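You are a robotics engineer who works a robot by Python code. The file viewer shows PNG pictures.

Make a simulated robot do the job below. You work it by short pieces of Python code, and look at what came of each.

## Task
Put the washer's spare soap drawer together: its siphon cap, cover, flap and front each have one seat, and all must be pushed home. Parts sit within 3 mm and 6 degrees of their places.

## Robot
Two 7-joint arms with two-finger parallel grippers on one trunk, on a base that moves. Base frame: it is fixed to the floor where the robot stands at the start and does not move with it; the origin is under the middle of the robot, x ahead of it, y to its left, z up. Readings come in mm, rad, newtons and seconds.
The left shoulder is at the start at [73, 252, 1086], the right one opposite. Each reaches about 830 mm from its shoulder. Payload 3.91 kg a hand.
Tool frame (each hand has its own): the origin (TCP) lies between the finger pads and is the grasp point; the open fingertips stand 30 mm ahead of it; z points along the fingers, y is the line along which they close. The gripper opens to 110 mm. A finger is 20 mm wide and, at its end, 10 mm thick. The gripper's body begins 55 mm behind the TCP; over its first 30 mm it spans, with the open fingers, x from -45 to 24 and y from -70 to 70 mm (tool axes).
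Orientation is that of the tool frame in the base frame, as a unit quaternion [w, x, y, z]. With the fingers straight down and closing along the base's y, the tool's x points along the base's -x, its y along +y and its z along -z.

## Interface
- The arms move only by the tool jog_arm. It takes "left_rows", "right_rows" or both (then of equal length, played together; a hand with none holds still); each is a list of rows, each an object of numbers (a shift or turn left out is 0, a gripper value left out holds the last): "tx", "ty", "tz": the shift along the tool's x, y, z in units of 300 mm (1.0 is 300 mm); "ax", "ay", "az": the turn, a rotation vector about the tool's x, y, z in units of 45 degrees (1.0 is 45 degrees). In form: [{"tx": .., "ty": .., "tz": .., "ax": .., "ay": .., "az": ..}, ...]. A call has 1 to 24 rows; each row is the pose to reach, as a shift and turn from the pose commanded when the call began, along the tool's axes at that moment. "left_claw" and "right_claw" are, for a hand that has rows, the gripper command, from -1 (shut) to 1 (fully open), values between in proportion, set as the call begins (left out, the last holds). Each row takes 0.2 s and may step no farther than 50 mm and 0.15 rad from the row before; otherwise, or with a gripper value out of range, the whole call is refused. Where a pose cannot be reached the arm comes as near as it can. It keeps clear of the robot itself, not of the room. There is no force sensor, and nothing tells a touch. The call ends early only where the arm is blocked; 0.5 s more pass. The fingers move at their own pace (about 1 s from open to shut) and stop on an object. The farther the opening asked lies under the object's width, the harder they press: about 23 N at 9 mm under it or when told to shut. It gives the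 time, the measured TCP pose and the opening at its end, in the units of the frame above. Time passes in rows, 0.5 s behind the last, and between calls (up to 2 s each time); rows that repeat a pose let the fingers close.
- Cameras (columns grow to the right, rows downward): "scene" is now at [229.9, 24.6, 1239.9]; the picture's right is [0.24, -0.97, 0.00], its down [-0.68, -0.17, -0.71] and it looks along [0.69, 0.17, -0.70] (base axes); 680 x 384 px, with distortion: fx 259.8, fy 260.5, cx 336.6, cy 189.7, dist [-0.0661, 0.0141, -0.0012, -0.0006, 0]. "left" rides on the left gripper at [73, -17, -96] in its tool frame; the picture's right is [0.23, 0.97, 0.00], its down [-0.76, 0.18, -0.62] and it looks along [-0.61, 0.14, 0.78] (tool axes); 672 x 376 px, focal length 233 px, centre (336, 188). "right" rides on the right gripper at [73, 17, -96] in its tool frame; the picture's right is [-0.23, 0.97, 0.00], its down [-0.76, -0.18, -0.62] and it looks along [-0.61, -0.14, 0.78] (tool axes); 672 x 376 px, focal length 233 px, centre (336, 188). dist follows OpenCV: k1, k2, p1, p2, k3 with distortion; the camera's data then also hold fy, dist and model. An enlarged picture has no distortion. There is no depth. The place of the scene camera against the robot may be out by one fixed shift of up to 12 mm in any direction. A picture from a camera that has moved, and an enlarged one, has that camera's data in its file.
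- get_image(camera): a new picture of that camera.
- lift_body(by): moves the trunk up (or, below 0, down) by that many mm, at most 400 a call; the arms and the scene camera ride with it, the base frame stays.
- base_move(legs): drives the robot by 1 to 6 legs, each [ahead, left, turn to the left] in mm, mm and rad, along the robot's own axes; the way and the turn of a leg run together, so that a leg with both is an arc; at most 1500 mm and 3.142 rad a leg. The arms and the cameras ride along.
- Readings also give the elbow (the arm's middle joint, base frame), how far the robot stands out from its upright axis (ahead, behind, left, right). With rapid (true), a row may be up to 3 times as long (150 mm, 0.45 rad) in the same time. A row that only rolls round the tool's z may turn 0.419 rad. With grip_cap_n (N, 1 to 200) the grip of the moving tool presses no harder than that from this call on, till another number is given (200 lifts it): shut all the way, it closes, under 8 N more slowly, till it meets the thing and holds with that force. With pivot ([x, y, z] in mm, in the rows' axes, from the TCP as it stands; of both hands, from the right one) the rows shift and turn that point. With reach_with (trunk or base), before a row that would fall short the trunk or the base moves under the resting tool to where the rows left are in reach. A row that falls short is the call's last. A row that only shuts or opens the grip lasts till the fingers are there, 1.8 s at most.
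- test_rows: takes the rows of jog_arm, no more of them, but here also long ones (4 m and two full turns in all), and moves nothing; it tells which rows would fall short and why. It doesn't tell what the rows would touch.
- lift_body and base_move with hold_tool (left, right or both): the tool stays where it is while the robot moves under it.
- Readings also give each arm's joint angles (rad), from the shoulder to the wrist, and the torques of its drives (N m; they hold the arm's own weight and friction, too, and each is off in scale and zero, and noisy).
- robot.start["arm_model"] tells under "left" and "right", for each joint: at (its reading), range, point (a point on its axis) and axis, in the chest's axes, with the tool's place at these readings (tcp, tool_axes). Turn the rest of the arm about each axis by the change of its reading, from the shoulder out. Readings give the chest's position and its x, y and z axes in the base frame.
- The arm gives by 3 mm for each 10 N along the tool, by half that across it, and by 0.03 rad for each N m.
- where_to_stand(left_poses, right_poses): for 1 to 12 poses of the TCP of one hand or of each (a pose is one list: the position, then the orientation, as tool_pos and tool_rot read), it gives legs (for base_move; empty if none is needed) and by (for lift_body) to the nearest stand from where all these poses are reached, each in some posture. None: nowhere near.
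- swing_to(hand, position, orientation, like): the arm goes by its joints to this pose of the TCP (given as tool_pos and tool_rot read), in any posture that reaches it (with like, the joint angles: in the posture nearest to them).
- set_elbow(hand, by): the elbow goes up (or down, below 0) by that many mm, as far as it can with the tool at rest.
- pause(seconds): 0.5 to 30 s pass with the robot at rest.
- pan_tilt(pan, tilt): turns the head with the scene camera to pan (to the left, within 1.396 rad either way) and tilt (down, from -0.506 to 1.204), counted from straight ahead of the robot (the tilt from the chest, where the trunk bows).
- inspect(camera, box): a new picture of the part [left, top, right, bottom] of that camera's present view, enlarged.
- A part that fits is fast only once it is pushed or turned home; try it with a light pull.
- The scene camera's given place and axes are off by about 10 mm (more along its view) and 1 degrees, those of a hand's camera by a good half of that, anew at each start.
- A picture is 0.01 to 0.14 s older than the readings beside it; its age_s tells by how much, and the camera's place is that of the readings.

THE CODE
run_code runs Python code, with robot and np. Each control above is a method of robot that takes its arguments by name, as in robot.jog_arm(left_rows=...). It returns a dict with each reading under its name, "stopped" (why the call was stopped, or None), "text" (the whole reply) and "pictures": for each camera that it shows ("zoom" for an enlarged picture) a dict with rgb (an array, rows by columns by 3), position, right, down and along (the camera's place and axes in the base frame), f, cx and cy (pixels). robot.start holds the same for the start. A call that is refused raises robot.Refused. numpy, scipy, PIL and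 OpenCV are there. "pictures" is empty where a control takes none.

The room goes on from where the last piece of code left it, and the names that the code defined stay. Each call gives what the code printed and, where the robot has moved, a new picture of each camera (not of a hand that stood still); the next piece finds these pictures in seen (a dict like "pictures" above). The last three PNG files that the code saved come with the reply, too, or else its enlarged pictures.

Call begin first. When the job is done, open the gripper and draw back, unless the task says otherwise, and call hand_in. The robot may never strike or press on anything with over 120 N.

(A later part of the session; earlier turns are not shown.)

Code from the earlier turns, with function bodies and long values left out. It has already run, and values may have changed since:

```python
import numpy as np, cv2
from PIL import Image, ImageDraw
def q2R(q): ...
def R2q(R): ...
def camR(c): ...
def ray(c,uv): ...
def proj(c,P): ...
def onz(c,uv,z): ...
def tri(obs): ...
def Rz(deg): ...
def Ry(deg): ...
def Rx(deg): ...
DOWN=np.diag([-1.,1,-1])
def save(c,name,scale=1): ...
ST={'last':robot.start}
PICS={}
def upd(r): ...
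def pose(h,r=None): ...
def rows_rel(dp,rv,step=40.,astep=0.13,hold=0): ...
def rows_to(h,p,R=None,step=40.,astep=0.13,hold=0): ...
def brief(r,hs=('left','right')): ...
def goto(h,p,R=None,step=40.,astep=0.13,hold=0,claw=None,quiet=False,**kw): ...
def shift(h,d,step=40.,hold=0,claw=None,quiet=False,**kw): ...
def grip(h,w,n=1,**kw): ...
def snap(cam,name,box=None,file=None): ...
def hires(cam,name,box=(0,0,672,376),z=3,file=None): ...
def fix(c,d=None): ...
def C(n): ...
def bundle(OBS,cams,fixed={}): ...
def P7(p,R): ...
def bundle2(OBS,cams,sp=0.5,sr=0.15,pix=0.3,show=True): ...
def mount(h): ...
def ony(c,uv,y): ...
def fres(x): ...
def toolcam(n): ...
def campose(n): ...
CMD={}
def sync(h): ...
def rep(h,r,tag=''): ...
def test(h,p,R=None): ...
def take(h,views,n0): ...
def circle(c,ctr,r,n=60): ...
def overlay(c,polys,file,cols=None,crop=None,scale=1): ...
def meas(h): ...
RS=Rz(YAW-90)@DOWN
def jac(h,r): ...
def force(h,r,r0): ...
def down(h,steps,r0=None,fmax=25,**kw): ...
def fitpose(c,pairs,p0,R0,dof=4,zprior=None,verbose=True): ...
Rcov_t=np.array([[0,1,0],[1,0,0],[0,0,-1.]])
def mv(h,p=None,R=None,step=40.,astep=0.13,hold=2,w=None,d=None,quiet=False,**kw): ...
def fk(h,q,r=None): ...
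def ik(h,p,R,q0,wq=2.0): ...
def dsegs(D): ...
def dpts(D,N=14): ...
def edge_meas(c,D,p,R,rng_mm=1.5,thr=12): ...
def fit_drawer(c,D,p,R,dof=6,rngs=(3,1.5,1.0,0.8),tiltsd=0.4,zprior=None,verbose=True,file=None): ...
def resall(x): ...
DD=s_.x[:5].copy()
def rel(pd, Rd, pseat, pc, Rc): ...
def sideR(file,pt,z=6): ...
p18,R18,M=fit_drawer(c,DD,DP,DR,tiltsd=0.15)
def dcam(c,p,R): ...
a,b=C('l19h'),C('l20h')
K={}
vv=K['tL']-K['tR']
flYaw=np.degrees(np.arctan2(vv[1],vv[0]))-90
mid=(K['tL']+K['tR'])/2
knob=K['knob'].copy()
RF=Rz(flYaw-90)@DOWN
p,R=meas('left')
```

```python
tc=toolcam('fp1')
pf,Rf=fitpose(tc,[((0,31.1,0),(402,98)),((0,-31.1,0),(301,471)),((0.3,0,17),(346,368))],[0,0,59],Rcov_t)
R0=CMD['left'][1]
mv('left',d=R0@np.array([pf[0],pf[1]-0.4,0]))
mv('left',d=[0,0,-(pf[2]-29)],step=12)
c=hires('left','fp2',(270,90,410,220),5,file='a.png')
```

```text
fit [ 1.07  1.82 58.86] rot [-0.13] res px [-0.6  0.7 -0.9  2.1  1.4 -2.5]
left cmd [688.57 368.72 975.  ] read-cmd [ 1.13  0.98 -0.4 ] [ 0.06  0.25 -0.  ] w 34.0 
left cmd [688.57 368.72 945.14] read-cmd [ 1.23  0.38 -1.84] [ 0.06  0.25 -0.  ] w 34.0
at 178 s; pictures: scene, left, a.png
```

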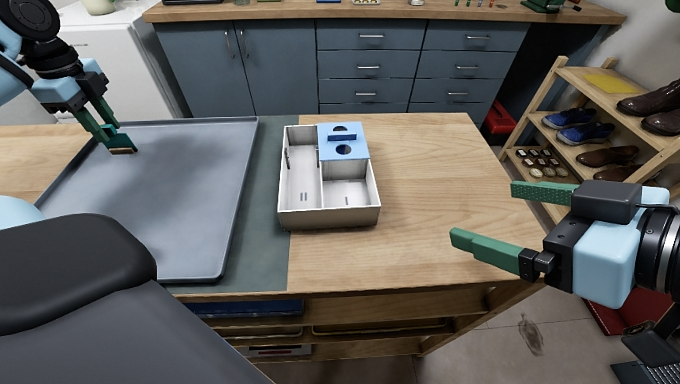

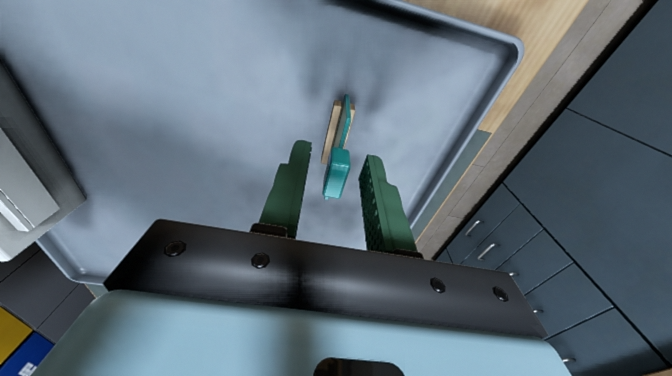

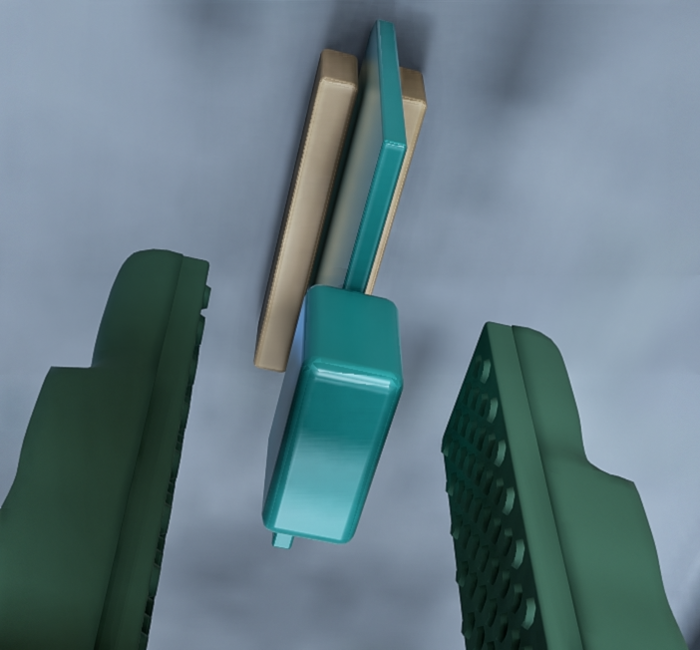

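```python
tc=toolcam('fp2')
pf,Rf=fitpose(tc,[((0,31.1,0),(395,146)),((0,-31.1,0),(281,547)),((0.3,0,17),(330,455))],[0,0,29],Rcov_t)
mv('left',w=0,hold=6)
c=hires('left','fp3',(270,90,410,220),5,file='a.png')
r0=down('left',[-3,-4,-6,-8],fmax=99)
mv('left',d=[0,0,28],step=15)
c=hires('left','fp4',(270,90,410,220),5,file='b.png')
snap('scene','s17',[70,90,150,170],'c.png');print(ST['last']['left_joint angles'])
```

```text
fit [-0.41  0.16 29.  ] rot [-0.26] res px [-0.5  0.4 -0.9  1.8  1.2 -1.9]
left cmd [688.57 368.72 945.14] read-cmd [ 0.43  1.58 -1.24] [-0.18  0.31  0.07] w 11.0 
cmd z 948.1 read [690.9 371.2 947.2] err [ 2.33  2.48 -0.94] rot [-0.11  0.4  -0.09] F [-0. -0. -0.] w 11.0
cmd z 952.1 read [689.3 371.7 951.8] err [ 0.73  2.98 -0.34] rot [-0.1   0.24 -0.09] F [-0.18 -0.17 -0.43] w 11.0
cmd z 958.1 read [689.5 369.3 957.5] err [ 0.93  0.58 -0.64] rot [-0.1   0.24  0.07] F [ 0.08 -0.01 -0.23] w 11.0
cmd z 966.1 read [690.2 370.4 965.3] err [ 1.63  1.68 -0.84] rot [-0.1   0.24  0.07] F [ 0.16 -0.15 -0.82] w 11.0
left cmd [688.57 368.72 994.14] read-cmd [ 1.53  1.38 -1.34] [-0.1   0.24 -0.09] w 11.0 
[-0.206, 1.393, 1.178, 1.504, 1.4, -1.998, -1.204]
at 183 s; pictures: scene, left, a.png, b.png, c.png
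```

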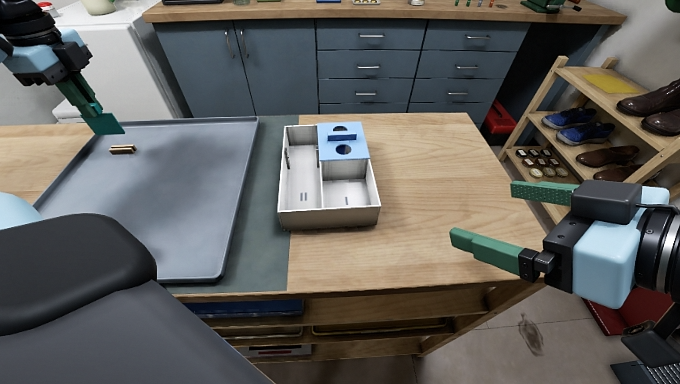

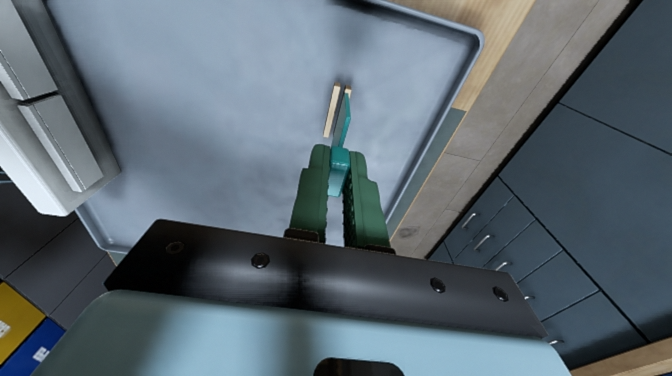

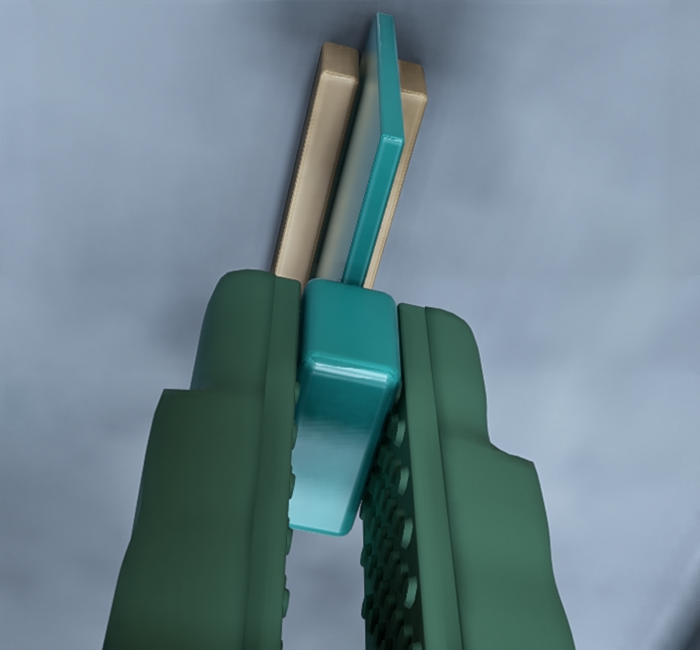

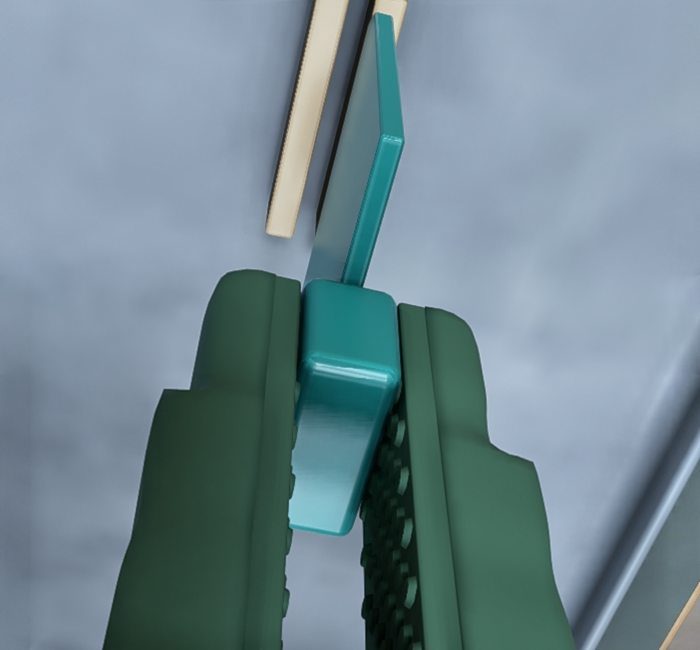

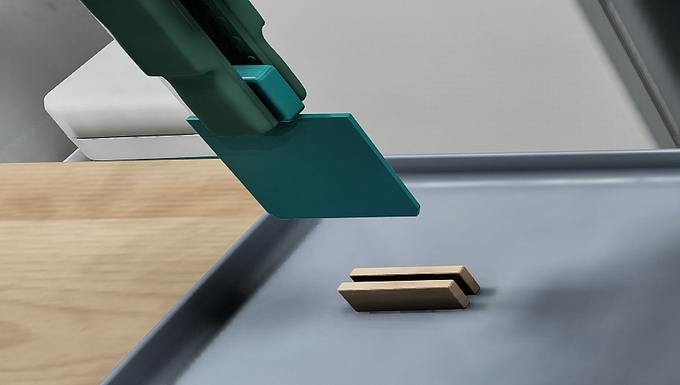

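```python
mv('left',[700,170,1000],RS)
mv('left',[695,100,1030],RS)
print(ST['last']['left_joint angles'])
DP=p18.copy(); DR=Rz(np.degrees(np.arctan2(R18[1,0],R18[0,0]))); RS=DR@Rz(-90)@DOWN
slot=DP+DR@[148.4,123.0,0]
mv('left',[slot[0]-1,slot[1]-1.5,1030],RS)
mv('left',d=[0,0,-24],step=12)
c=hires('left','fp5',(120,0,520,220),3)
p,R=campose('fp5'); tc=toolcam('fp5')
pd,Rd,M=fit_drawer(tc,DD,R.T@(DP-p),R.T@DR,tiltsd=0.1,file='a.png'); print('world',p+R@pd)
c=hires('left','fp5z',(290,60,402,160),6,file='c.png')
snap('scene','s18',[265,100,345,170],'b.png');
```

```text
left cmd [ 700.  170. 1000.] read-cmd [ 0.8  3.6 -0.6] [ 0.13  0.34 -0.31] w 11.0 
left cmd [ 695.  100. 1030.] read-cmd [2.1 2.3 0.7] [-0.1   0.24 -0.08] w 11.0 
[-0.3, 1.869, 1.065, 1.785, 1.819, -1.733, -0.452]
left cmd [ 680.32  -36.73 1030.  ] read-cmd [ 0.38 -0.47  1.5 ] [-0.1   0.24 -0.29] w 11.0 
left cmd [ 680.32  -36.73 1006.  ] read-cmd [-0.82  0.33  0.6 ] [-0.1   0.24 -0.29] w 11.0 
drawer fit: n 130 med|e| 0.07 p [-122.92 -144.37   91.81] rot vs start [-0.28  0.    0.02]
world [ 557.99 -182.    915.76]
at 188 s; pictures: scene, left, a.png, c.png, b.png
```

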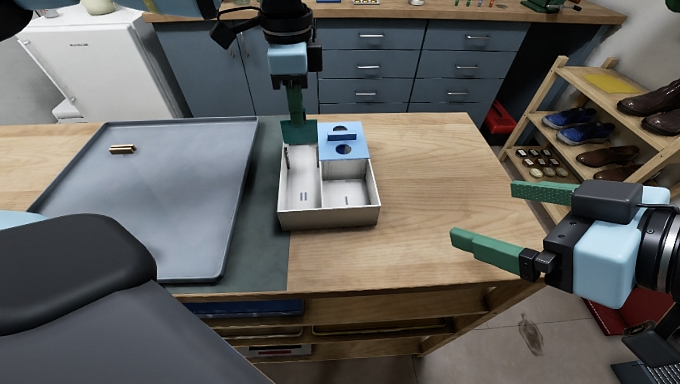

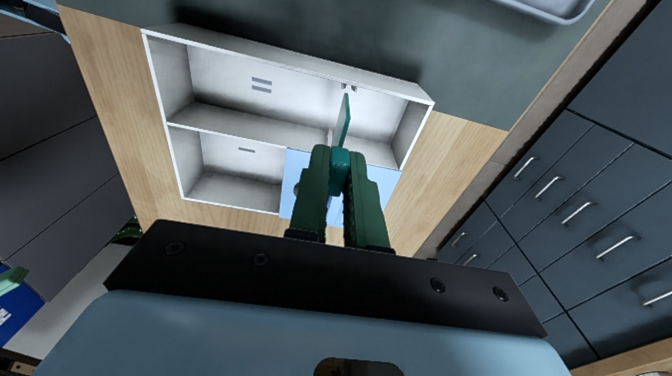

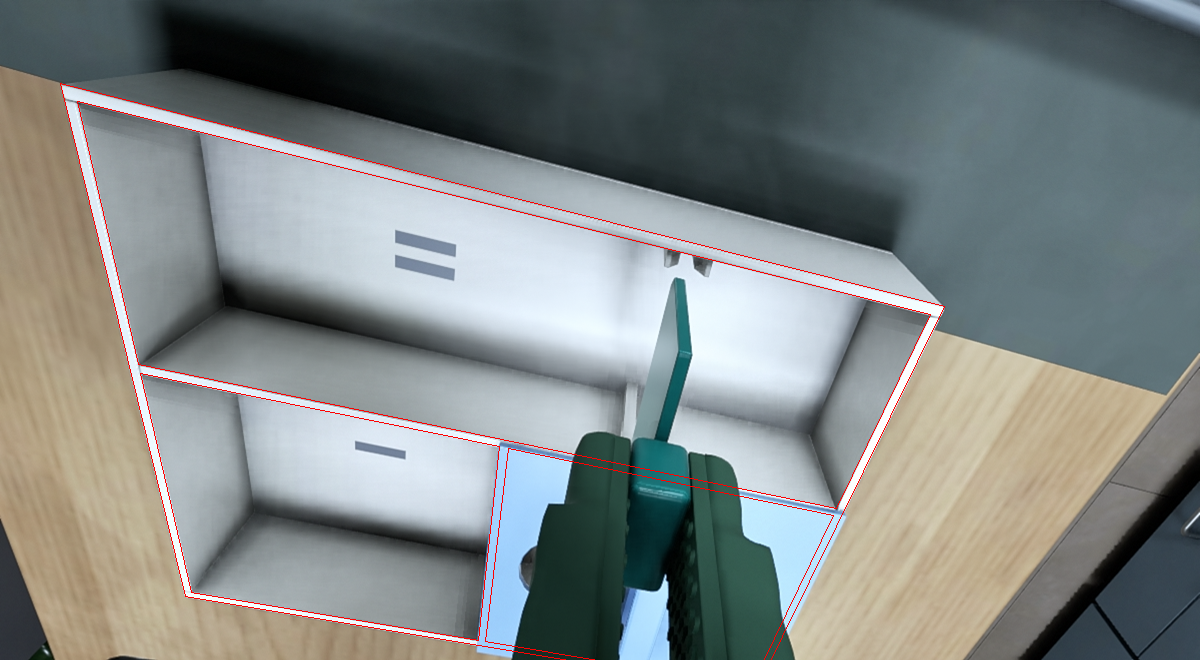

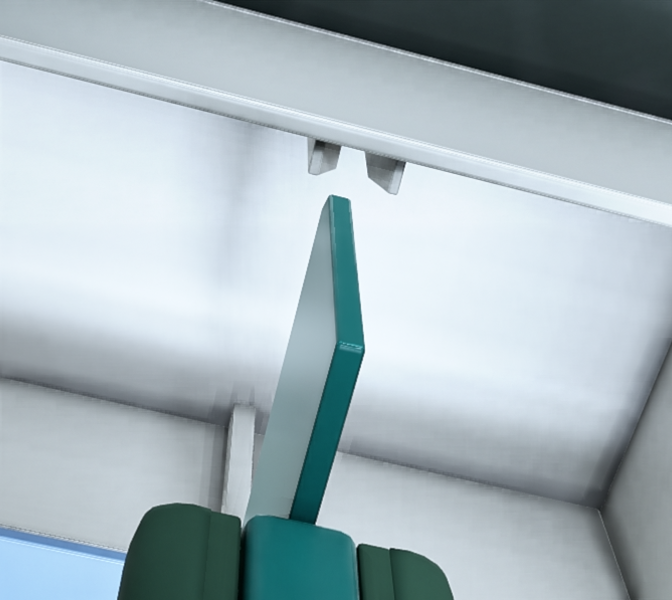

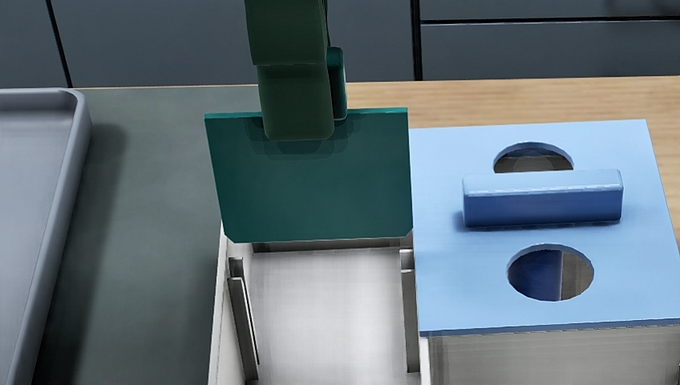

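```python
tz=toolcam('fp5z'); dz=dcam(tz,pd,Rd)
print('ribs',onz(dz,(311,175),-3.2),onz(dz,(397,194),-3.2))
a=onz(tz,(351,350),29.0); b=onz(tz,(341,196),29+45.2); print(a,b)
for q in (a,b): print(Rd.T@(q-pd))
print('far end',Rd.T@(np.array([a[0]-62.2,a[1],29])-pd))
s=C('s18')
ps,Rs=fitpose(s,[((105.7,90.8,2.5),(420,333)),((217.3,0,2.5),(645,119)),((142.9,155.3,-3.2),(229,280)),((153.9,155.3,-3.2),(227,258))],DP+[-9,-7,12],DR)
ds=dcam(s,ps,Rs)
def onx(c,uv,x):
    o,d=ray(c,uv); return o+d*(x-o[0])/d[0]
e1f=(Rd.T@(b-pd))[0]-1.5
for uv in [(204,118),(408,112),(224,233),(412,229),(234,243),(405,237)]: print(onx(ds,uv,e1f))
```

```text
ribs [142.6  149.91  -3.2 ] [154.28 150.17  -3.2 ]
[31.17 -0.06 29.  ] [31.69  0.1  74.2 ]
[145.1  153.29  62.93]
[145.08 154.01  17.74]
far end [144.87  91.09  62.66]
fit [ 549.78 -190.99  926.45] rot [-0.52] res px [-0.7 -2.5  0.9  0.  -1.7  0.6  1.8  2. ]
[143.58 152.75  61.07]
[143.58  89.87  59.64]
[143.58 153.42  16.59]
[143.58  91.09  14.06]
[143.58 150.76  12.21]
[143.58  93.63  10.86]
at 188 s; pictures: none, as the robot has not moved
```

```python
mv('left',d=DR@[3.35,0.5,0])
r0=down('left',[3,3,3],fmax=3)
c=hires('left','fp6z',(290,60,402,160),6,file='a.png')
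snap('scene','s19',[265,100,345,170],'b.png');
```

```text
left cmd [ 683.54  -35.66 1006.  ] read-cmd [-0.54  1.26  0.8 ] [-0.01  0.16 -0.29] w 11.0 
cmd z 1003.0 read [ 683.3  -34.7 1002.9] err [-0.24  0.96 -0.1 ] rot [-0.01  0.16 -0.29] F [-0. -0. -0.] w 11.0
cmd z 1000.0 read [ 684.1  -32.9 1000.3] err [0.56 2.76 0.3 ] rot [-0.01  0.16 -0.22] F [0.23 0.09 0.23] w 11.0
cmd z 997.0 read [683.9 -33.2 997.7] err [0.36 2.46 0.7 ] rot [-0.01  0.16 -0.29] F [ 0.24 -0.08  0.23] w 11.0
at 191 s; pictures: scene, left, a.png, b.png
```

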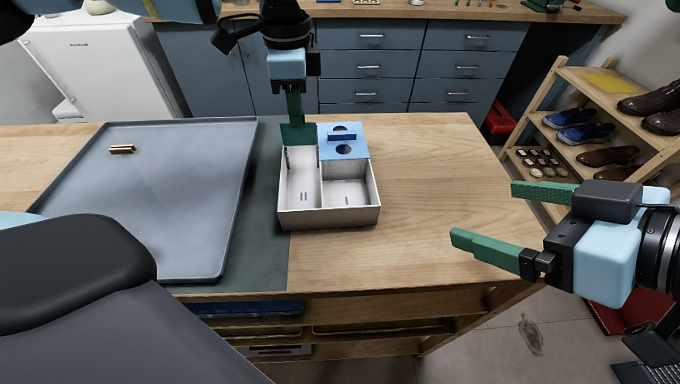

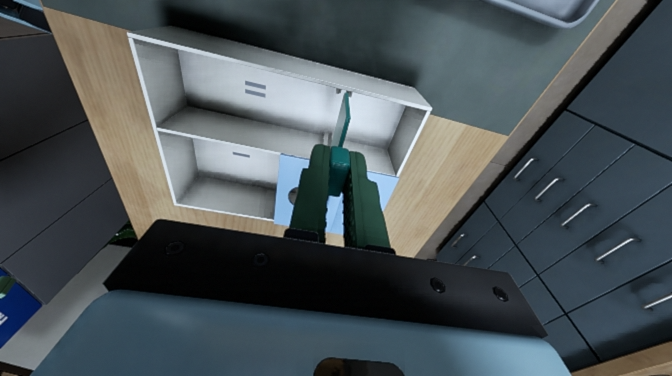

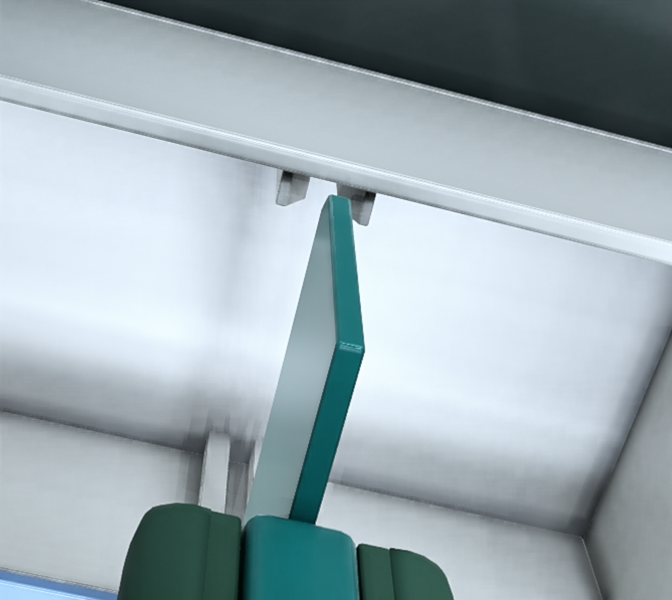

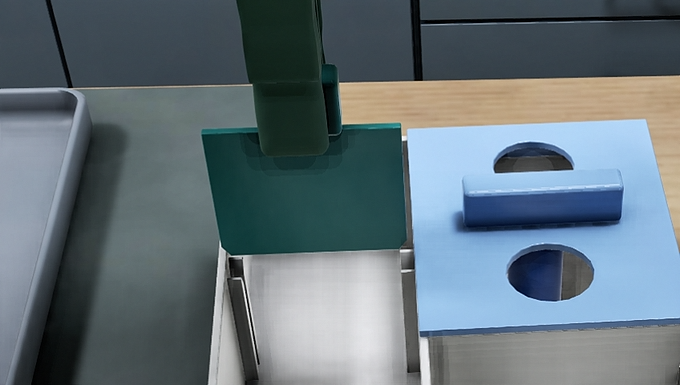

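```python
c=hires('left','fp6',(120,0,520,220),3)
p,R=campose('fp6'); tc=toolcam('fp6')
pd,Rd,M=fit_drawer(tc,DD,R.T@(DP-p),R.T@DR,tiltsd=0.1); print('world',p+R@pd)
tz=toolcam('fp6z'); dz=dcam(tz,pd,Rd)
print('ribs',onz(dz,(279,204),-3.2),onz(dz,(367,225),-3.2))
for q in (a,b): print(Rd.T@(q-pd))
print('far end',Rd.T@(np.array([a[0]-62.2,a[1],29])-pd))
s=C('s19')
ps,Rs=fitpose(s,[((105.7,90.8,2.5),(420,333)),((217.3,0,2.5),(645,119)),((142.9,155.3,-3.2),(229,280)),((153.9,155.3,-3.2),(227,258)),((217.3,90.8,2.5),(407,128))],DP+[-9,-7,12],DR)
ds=dcam(s,ps,Rs); e1f=(Rd.T@(b-pd))[0]-1.5
for uv in [(201,134),(401,128),(221,246),(406,242)]: print(onx(ds,uv,e1f))
```

```text
drawer fit: n 125 med|e| 0.1 p [-125.32 -148.07   83.49] rot vs start [-0.31  0.   -0.08]
world [ 556.66 -182.53  916.11]
ribs [142.6  150.11  -3.2 ] [154.22 150.14  -3.2 ]
[148.81 155.63  54.78]
[148.81 156.38   9.58]
far end [148.56  93.43  54.46]
fit [ 549.27 -191.28  927.06] rot [-0.48] res px [-0.5 -2.9  1.2 -0.8 -2.   0.2  1.5  1.6 -0.1  2.2]
[147.31 155.18  52.57]
[147.31  92.48  51.1 ]
[147.31 155.81   8.1 ]
[147.31  93.5    5.5 ]
at 191 s; pictures: 625_zoom.png, 626_zoom.png, 627_zoom.png
```

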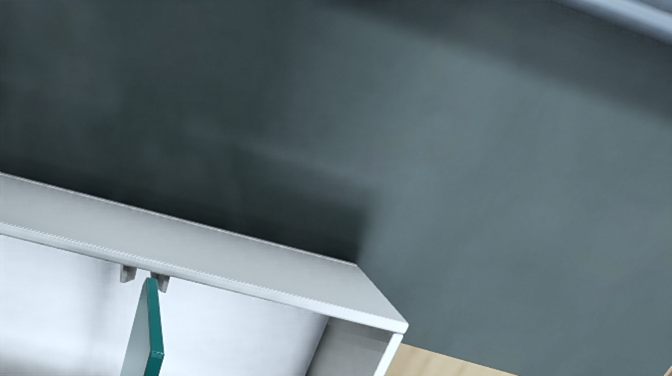

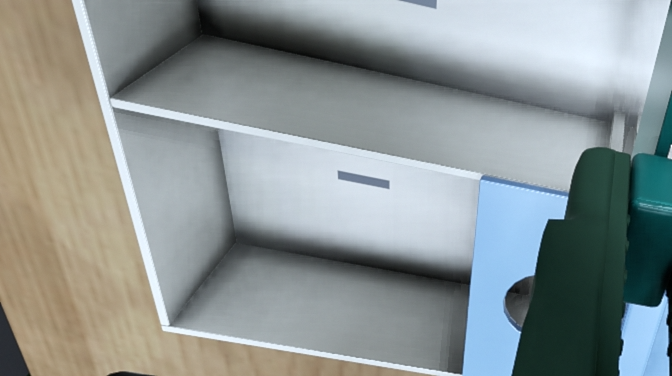

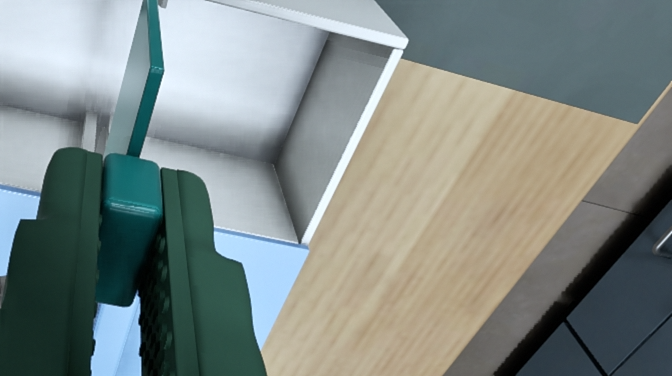

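```python
mv('left',d=DR@[-0.3,-1.7,0])
down('left',[2,2,2,2,3,3,4],r0=r0,fmax=5)
c=hires('left','fp7z',(280,60,392,160),6,file='a.png')
snap('scene','s20',[265,100,345,170],'b.png');
```

```text
left cmd [683.53 -37.39 997.  ] read-cmd [0.57 0.99 1.1 ] [-0.01  0.16 -0.29] w 11.0 
cmd z 995.0 read [682.7 -35.2 994.6] err [-0.83  2.19 -0.4 ] rot [-0.01  0.16 -0.29] F [ 0.22 -0.19  0.02] w 11.0
cmd z 993.0 read [683.9 -34.2 994.1] err [0.37 3.19 1.1 ] rot [-0.01  0.16 -0.22] F [-0.1   1.43  1.73] w 11.0
cmd z 991.0 read [684.3 -36.  990.5] err [ 0.77  1.39 -0.5 ] rot [-0.01  0.16 -0.29] F [ 0.17  0.31 -0.03] w 11.0
cmd z 989.0 read [684.  -35.1 989. ] err [0.47 2.29 0.  ] rot [-0.03  0.32 -0.29] F [0.09 0.03 0.15] w 11.0
cmd z 986.0 read [683.8 -35.9 986. ] err [0.27 1.49 0.  ] rot [-0.03  0.32 -0.22] F [-0.18  0.01  0.57] w 11.0
cmd z 983.0 read [684.5 -36.7 982.6] err [ 0.97  0.69 -0.4 ] rot [-0.04  0.48 -0.13] F [-0.79 -0.44 -0.47] w 11.0
cmd z 979.0 read [684.7 -35.2 979.2] err [1.17 2.19 0.2 ] rot [-0.1   0.24 -0.13] F [-0.07  0.05  0.08] w 11.0
at 195 s; pictures: scene, left, a.png, b.png
```

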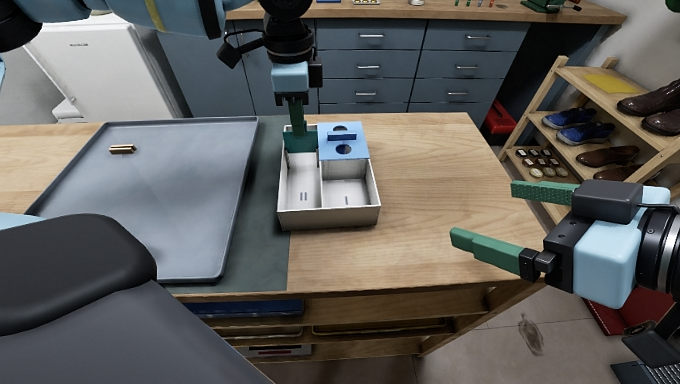

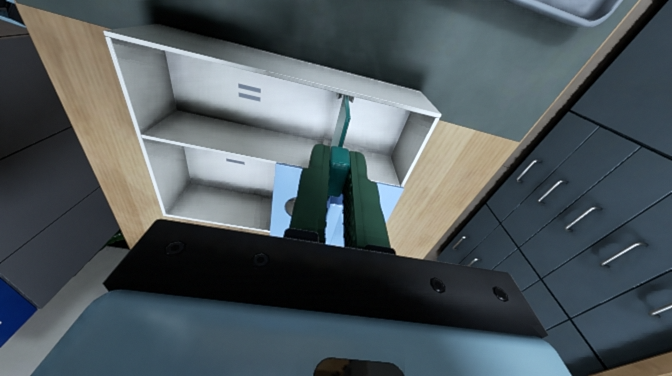

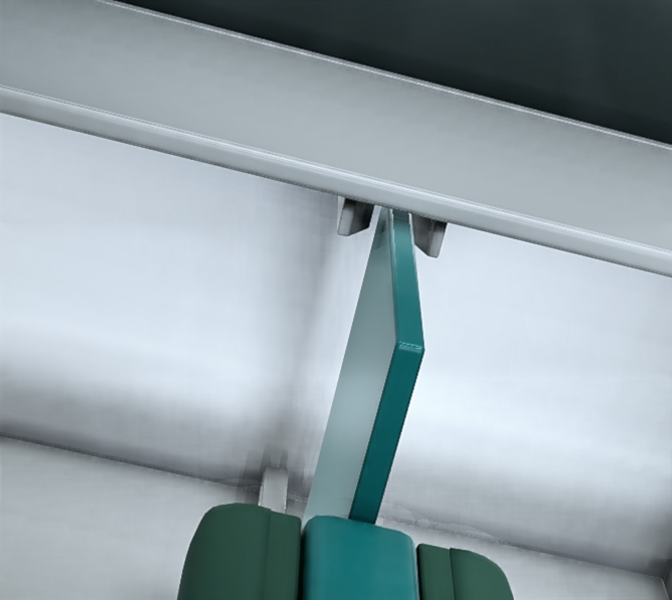

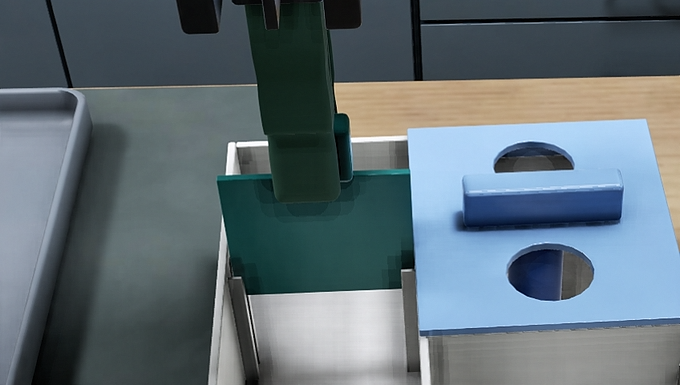

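```python
down('left',[6,6,6,6,4,3,2,2],r0=r0,fmax=8)
c=hires('left','fp8z',(280,80,392,180),6,file='a.png')
snap('scene','s21',[265,110,345,180],'b.png');
```

```text
cmd z 973.0 read [685.2 -35.1 972.5] err [ 1.67  2.29 -0.5 ] rot [-0.1   0.24 -0.13] F [-0.19 -0.03  0.68] w 11.0
cmd z 967.0 read [684.9 -35.9 965.4] err [ 1.37  1.49 -1.6 ] rot [-0.1   0.24 -0.29] F [ 0.25  0.   -0.26] w 11.0
cmd z 961.0 read [684.7 -35.3 959.1] err [ 1.17  2.09 -1.9 ] rot [-0.1   0.24 -0.29] F [0.08 0.15 0.99] w 11.0
cmd z 955.0 read [685.  -37.  954.2] err [ 1.47  0.39 -0.8 ] rot [-0.1   0.24 -0.29] F [ 0.34 -0.03  0.15] w 11.0
cmd z 951.0 read [684.3 -35.8 950.8] err [ 0.77  1.59 -0.2 ] rot [-0.18  0.15 -0.29] F [ 0.41 -0.04 -0.14] w 11.0
cmd z 948.0 read [684.7 -34.4 947.3] err [ 1.17  2.99 -0.7 ] rot [-0.1   0.24 -0.29] F [0.28 0.   0.24] w 11.0
cmd z 946.0 read [684.1 -34.5 946.7] err [0.57 2.89 0.7 ] rot [-0.1   0.24 -0.29] F [0.08 0.11 0.64] w 11.0
cmd z 944.0 read [684.5 -35.  945. ] err [0.97 2.39 1.  ] rot [-0.1   0.24 -0.29] F [0.29 0.   0.27] w 11.0
at 201 s; pictures: scene, left, a.png, b.png
```

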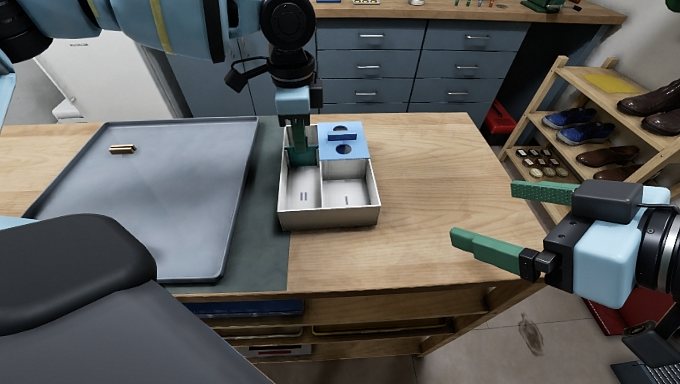

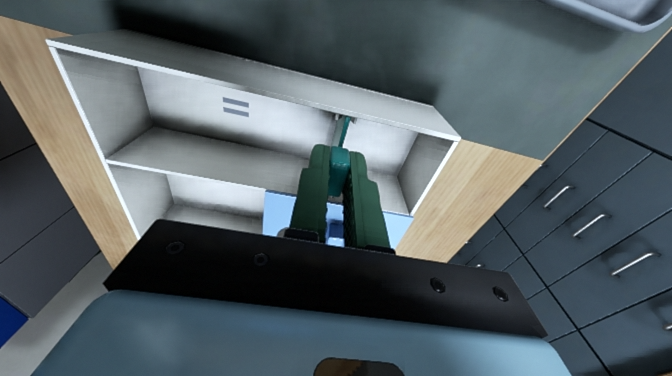

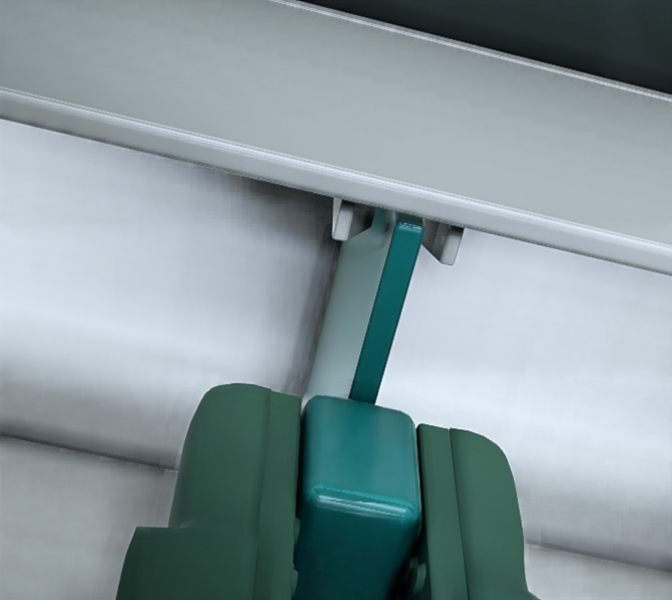

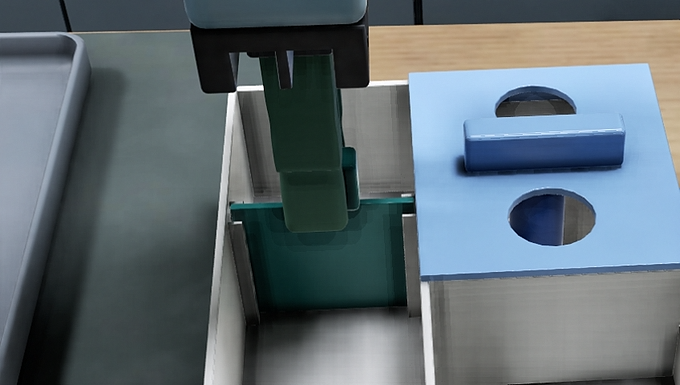

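```python
down('left',[2,2,2,3,3,2,2,2],r0=r0,fmax=23)
snap('scene','s22',[265,110,345,180],'a.png')
zc=pose('left')[0][2]; z=CMD['left'][0][2]
down('left',[-(zc+0.5-z)/2]*2,r0=r0,fmax=99)
snap('scene','s23',[270,115,390,240]); c=snap('left','fp9')
down('left',[-2,-2],r0=r0,fmax=99)
snap('scene','s24',[270,115,390,240]); c=snap('left','fp10')
Image.fromarray(np.vstack([PICS['s23']['rgb'],PICS['s24']['rgb']])).save('b.png')
Image.fromarray(np.vstack([PICS['fp9']['rgb'],PICS['fp10']['rgb']])).save('c.png')
```

```text
cmd z 942.0 read [684.  -36.  943.1] err [0.47 1.39 1.1 ] rot [-0.18  0.15 -0.29] F [ 0.53 -0.02  2.23] w 11.0
cmd z 940.0 read [683.9 -36.  943. ] err [0.37 1.39 3.  ] rot [-0.25  0.06 -0.29] F [0.58 0.31 5.11] w 11.0
cmd z 938.0 read [683.8 -36.1 943. ] err [0.27 1.29 5.  ] rot [-0.24 -0.1  -0.29] F [0.41 1.23 8.84] w 11.0
cmd z 935.0 read [683.6 -36.2 942.9] err [0.07 1.19 7.9 ] rot [-0.13 -0.34 -0.29] F [ 0.37  2.21 13.96] w 11.0
cmd z 932.0 read [683.5 -36.4 942.9] err [-0.03  0.99 10.9 ] rot [-0.13 -0.34 -0.22] F [ 0.11  3.54 19.22] w 11.0
cmd z 930.0 read [683.6 -36.1 942.8] err [ 0.07  1.29 12.8 ] rot [-0.22 -0.26 -0.13] F [-0.42  4.78 23.06] w 11.0
force limit
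cmd z 936.6 read [683.3 -36.2 942.9] err [-0.23  1.19  6.25] rot [-0.3  -0.35 -0.13] F [ 2.25  0.92 11.64] w 11.0
cmd z 943.3 read [683.8 -36.3 943.2] err [ 0.27  1.09 -0.1 ] rot [-0.09  0.07 -0.22] F [ 0.77 -0.02 -0.04] w 11.0
cmd z 945.3 read [684.2 -35.8 945.5] err [0.67 1.59 0.2 ] rot [-0.01  0.16 -0.22] F [ 0.68 -0.43 -1.09] w 11.0
cmd z 947.3 read [683.5 -35.7 946.5] err [-0.03  1.69 -0.8 ] rot [-0.09  0.07 -0.22] F [ 0.57 -0.27 -0.5 ] w 11.0
at 207 s; pictures: scene, a.png, b.png, c.png
```

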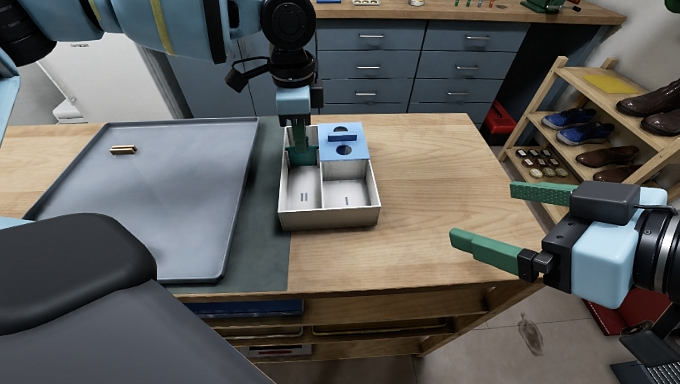

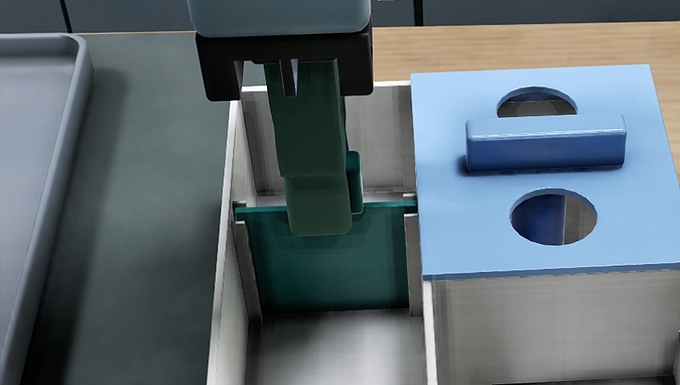

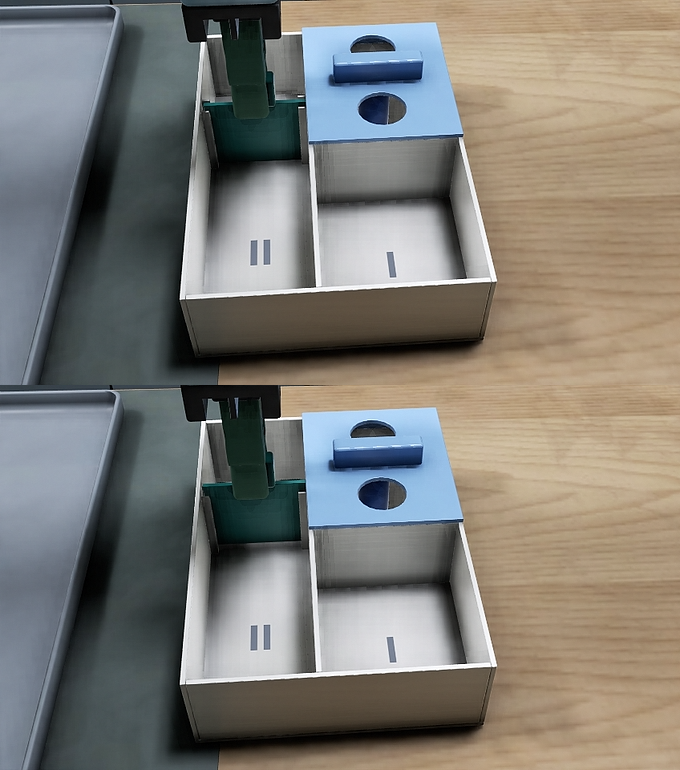

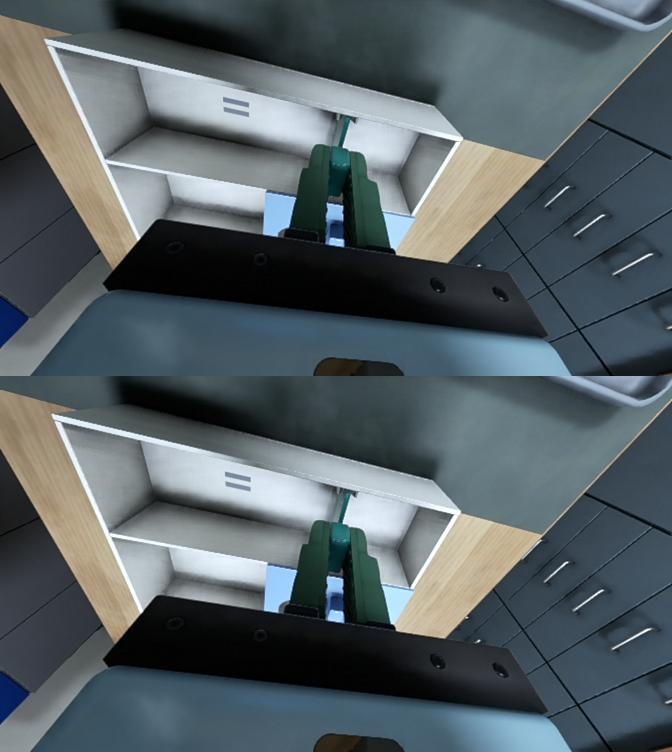

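```python
down('left',[2,2,2,1],r0=r0,fmax=5)
c=hires('left','fp11',(30,0,520,240),3)
p,R=campose('fp11'); tc=toolcam('fp11')
pd,Rd,M=fit_drawer(tc,DD,R.T@(DP+[1,0,1]-p),R.T@DR,tiltsd=0.3,file='c.png'); print('world',p+R@pd)
for q in (a,b): print(Rd.T@(q-pd))
print('far end',Rd.T@(np.array([a[0]-62.2,a[1],29])-pd))
c=hires('left','fp11z',(280,80,392,180),6,file='a.png')
snap('scene','s25',[280,135,325,175],'b.png');
```

```text
cmd z 945.3 read [684.5 -35.5 944.9] err [ 0.97  1.89 -0.4 ] rot [-0.09  0.07 -0.22] F [0.24 0.18 0.5 ] w 11.0
cmd z 943.3 read [684.2 -36.5 942.6] err [ 0.67  0.89 -0.7 ] rot [-0.01  0.16 -0.22] F [ 0.82 -0.21 -0.3 ] w 11.0
cmd z 941.3 read [684.  -36.5 942.4] err [0.47 0.89 1.1 ] rot [-0.16 -0.01 -0.22] F [0.39 0.45 3.2 ] w 11.0
cmd z 940.3 read [684.  -36.5 942.4] err [0.47 0.89 2.1 ] rot [-0.16 -0.01 -0.22] F [0.21 0.72 5.25] w 11.0
force limit
drawer fit: n 100 med|e| 0.12 p [-123.01 -147.76   29.36] rot vs start [-0.31  0.05 -0.19]
world [ 556.51 -182.42  914.56]
[148.   153.89   0.43]
[148.13 154.46 -44.77]
far end [147.88  91.69   0.36]
at 209 s; pictures: scene, left, c.png, a.png, b.png
```

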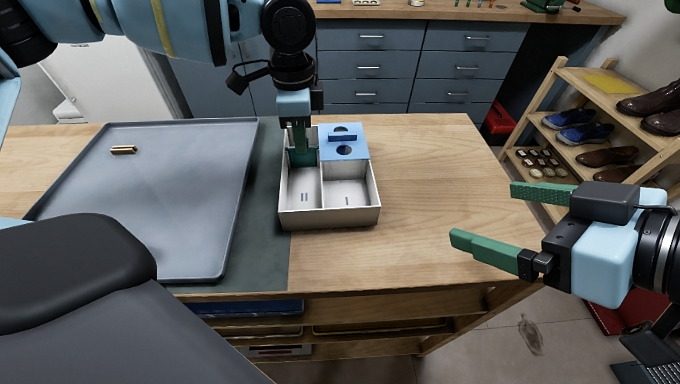

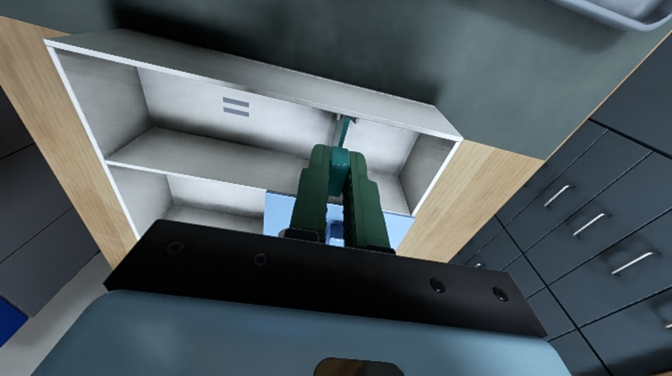

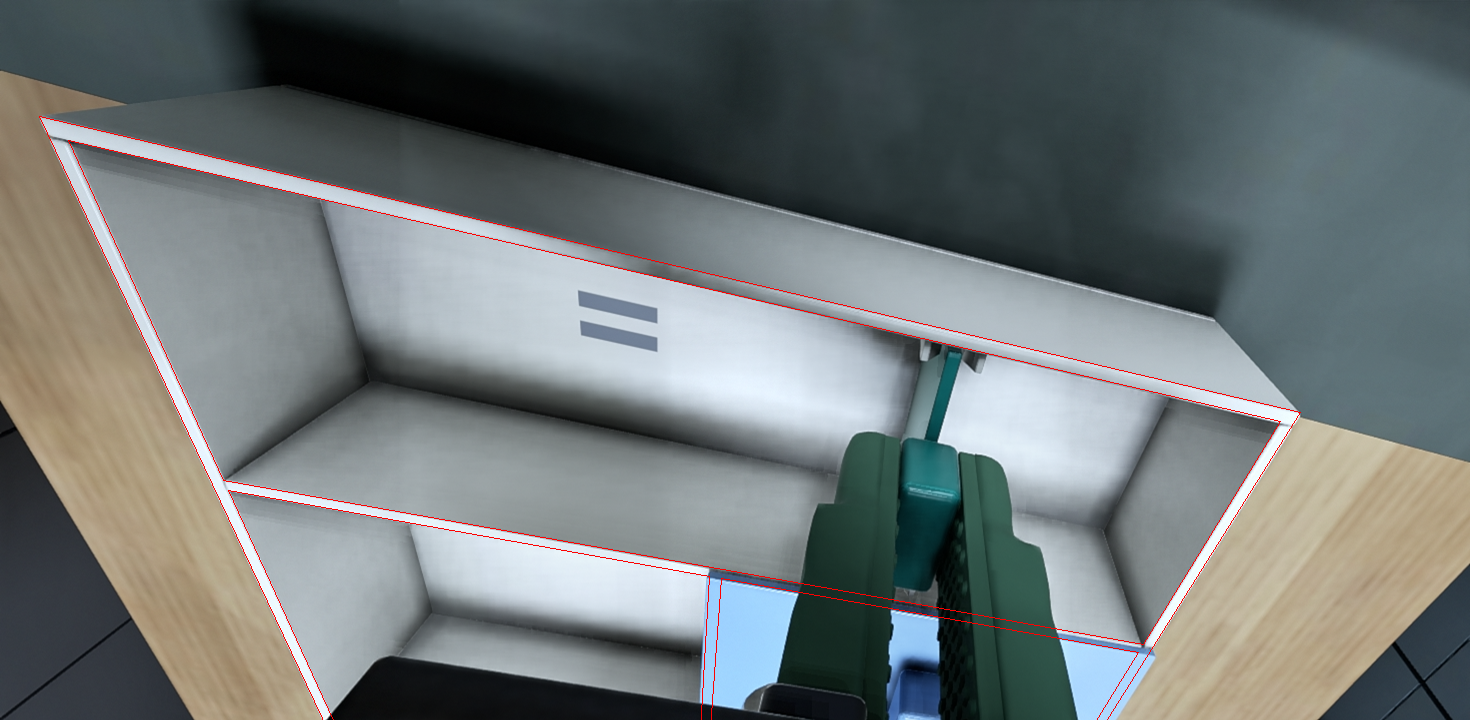

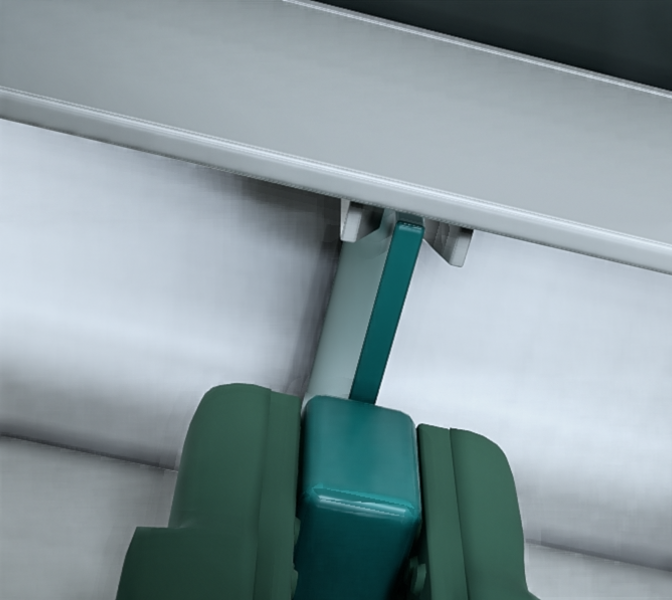

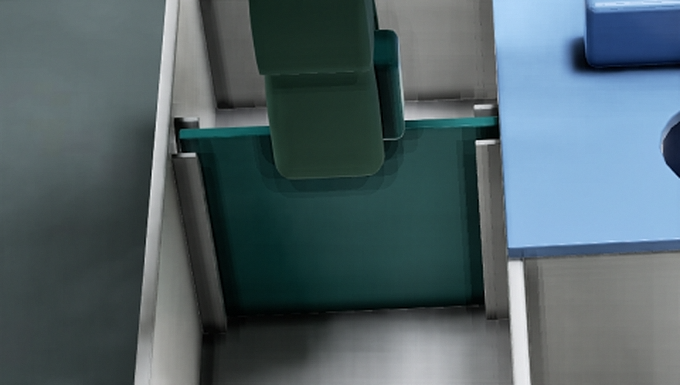

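```python
down('left',[4,4,3,3,2,2,2],r0=r0,fmax=33)
r=upd(robot.pause(seconds=1.0)); print(pose('left')[0],force('left',r,r0))
c=hires('left','fp12z',(280,80,392,180),6,file='a.png')
zc=pose('left')[0][2]; z=CMD['left'][0][2]
down('left',[-(zc+0.5-z)/3]*3,r0=r0,fmax=99)
snap('scene','s23',[270,115,390,240]); c=snap('left','fp9')
down('left',[-2,-2],r0=r0,fmax=99)
snap('scene','s24',[270,115,390,240]); c=snap('left','fp10')
Image.fromarray(np.vstack([PICS['s23']['rgb'],PICS['s24']['rgb']])).save('b.png')
Image.fromarray(np.vstack([PICS['fp9']['rgb'],PICS['fp10']['rgb']])).save('c.png')
```

```text
cmd z 936.3 read [683.9 -36.6 942.3] err [0.37 0.79 6.  ] rot [-0.16 -0.01 -0.13] F [ 0.14  1.85 10.44] w 11.0
cmd z 932.3 read [683.7 -36.6 942.3] err [ 0.17  0.79 10.  ] rot [-0.31 -0.19 -0.13] F [-0.24  3.34 17.4 ] w 11.0
cmd z 929.3 read [682.7 -35.5 942.8] err [-0.83  1.89 13.5 ] rot [-0.3  -0.35 -0.13] F [-0.61  4.55 22.62] w 11.0
cmd z 926.3 read [684.3 -36.2 941.1] err [ 0.77  1.19 14.8 ] rot [-0.3  -0.35 -0.29] F [-2.22  4.65 24.92] w 11.2
cmd z 924.3 read [684.  -37.3 938.8] err [ 0.47  0.09 14.5 ] rot [-0.46 -0.36 -0.29] F [-1.04  2.62 25.24] w 11.0
cmd z 922.3 read [684.3 -36.6 937.6] err [ 0.77  0.79 15.3 ] rot [-0.44 -0.53 -0.54] F [-1.47  4.01 28.28] w 11.1
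cmd z 920.3 read [684.3 -36.6 937.5] err [ 0.77  0.79 17.2 ] rot [-0.46 -0.36 -0.29] F [-3.72  5.04 32.08] w 11.1
[684.5 -36.6 937.5] [-2.92  4.53 31.04]
cmd z 926.2 read [684.8 -36.5 937.6] err [ 1.27  0.89 11.4 ] rot [-0.48 -0.04 -0.38] F [-2.01 -0.33 20.42] w 11.1
cmd z 932.1 read [684.8 -36.5 937.7] err [1.27 0.89 5.6 ] rot [-0.48 -0.04 -0.29] F [ 0.74 -1.32  8.91] w 11.1
cmd z 938.0 read [683.  -35.8 938. ] err [-0.53  1.59  0.  ] rot [-0.1   0.24 -0.29] F [ 0.77 -1.28 -0.64] w 11.1
cmd z 940.0 read [684.  -36.1 939.8] err [ 0.47  1.29 -0.2 ] rot [-0.1   0.24 -0.29] F [ 0.81 -0.75 -1.04] w 11.1
cmd z 942.0 read [684.8 -35.4 942.9] err [1.27 1.99 0.9 ] rot [-0.1   0.24 -0.29] F [ 0.91 -2.04 -1.05] w 11.1
at 217 s; pictures: scene, a.png, b.png, c.png
```

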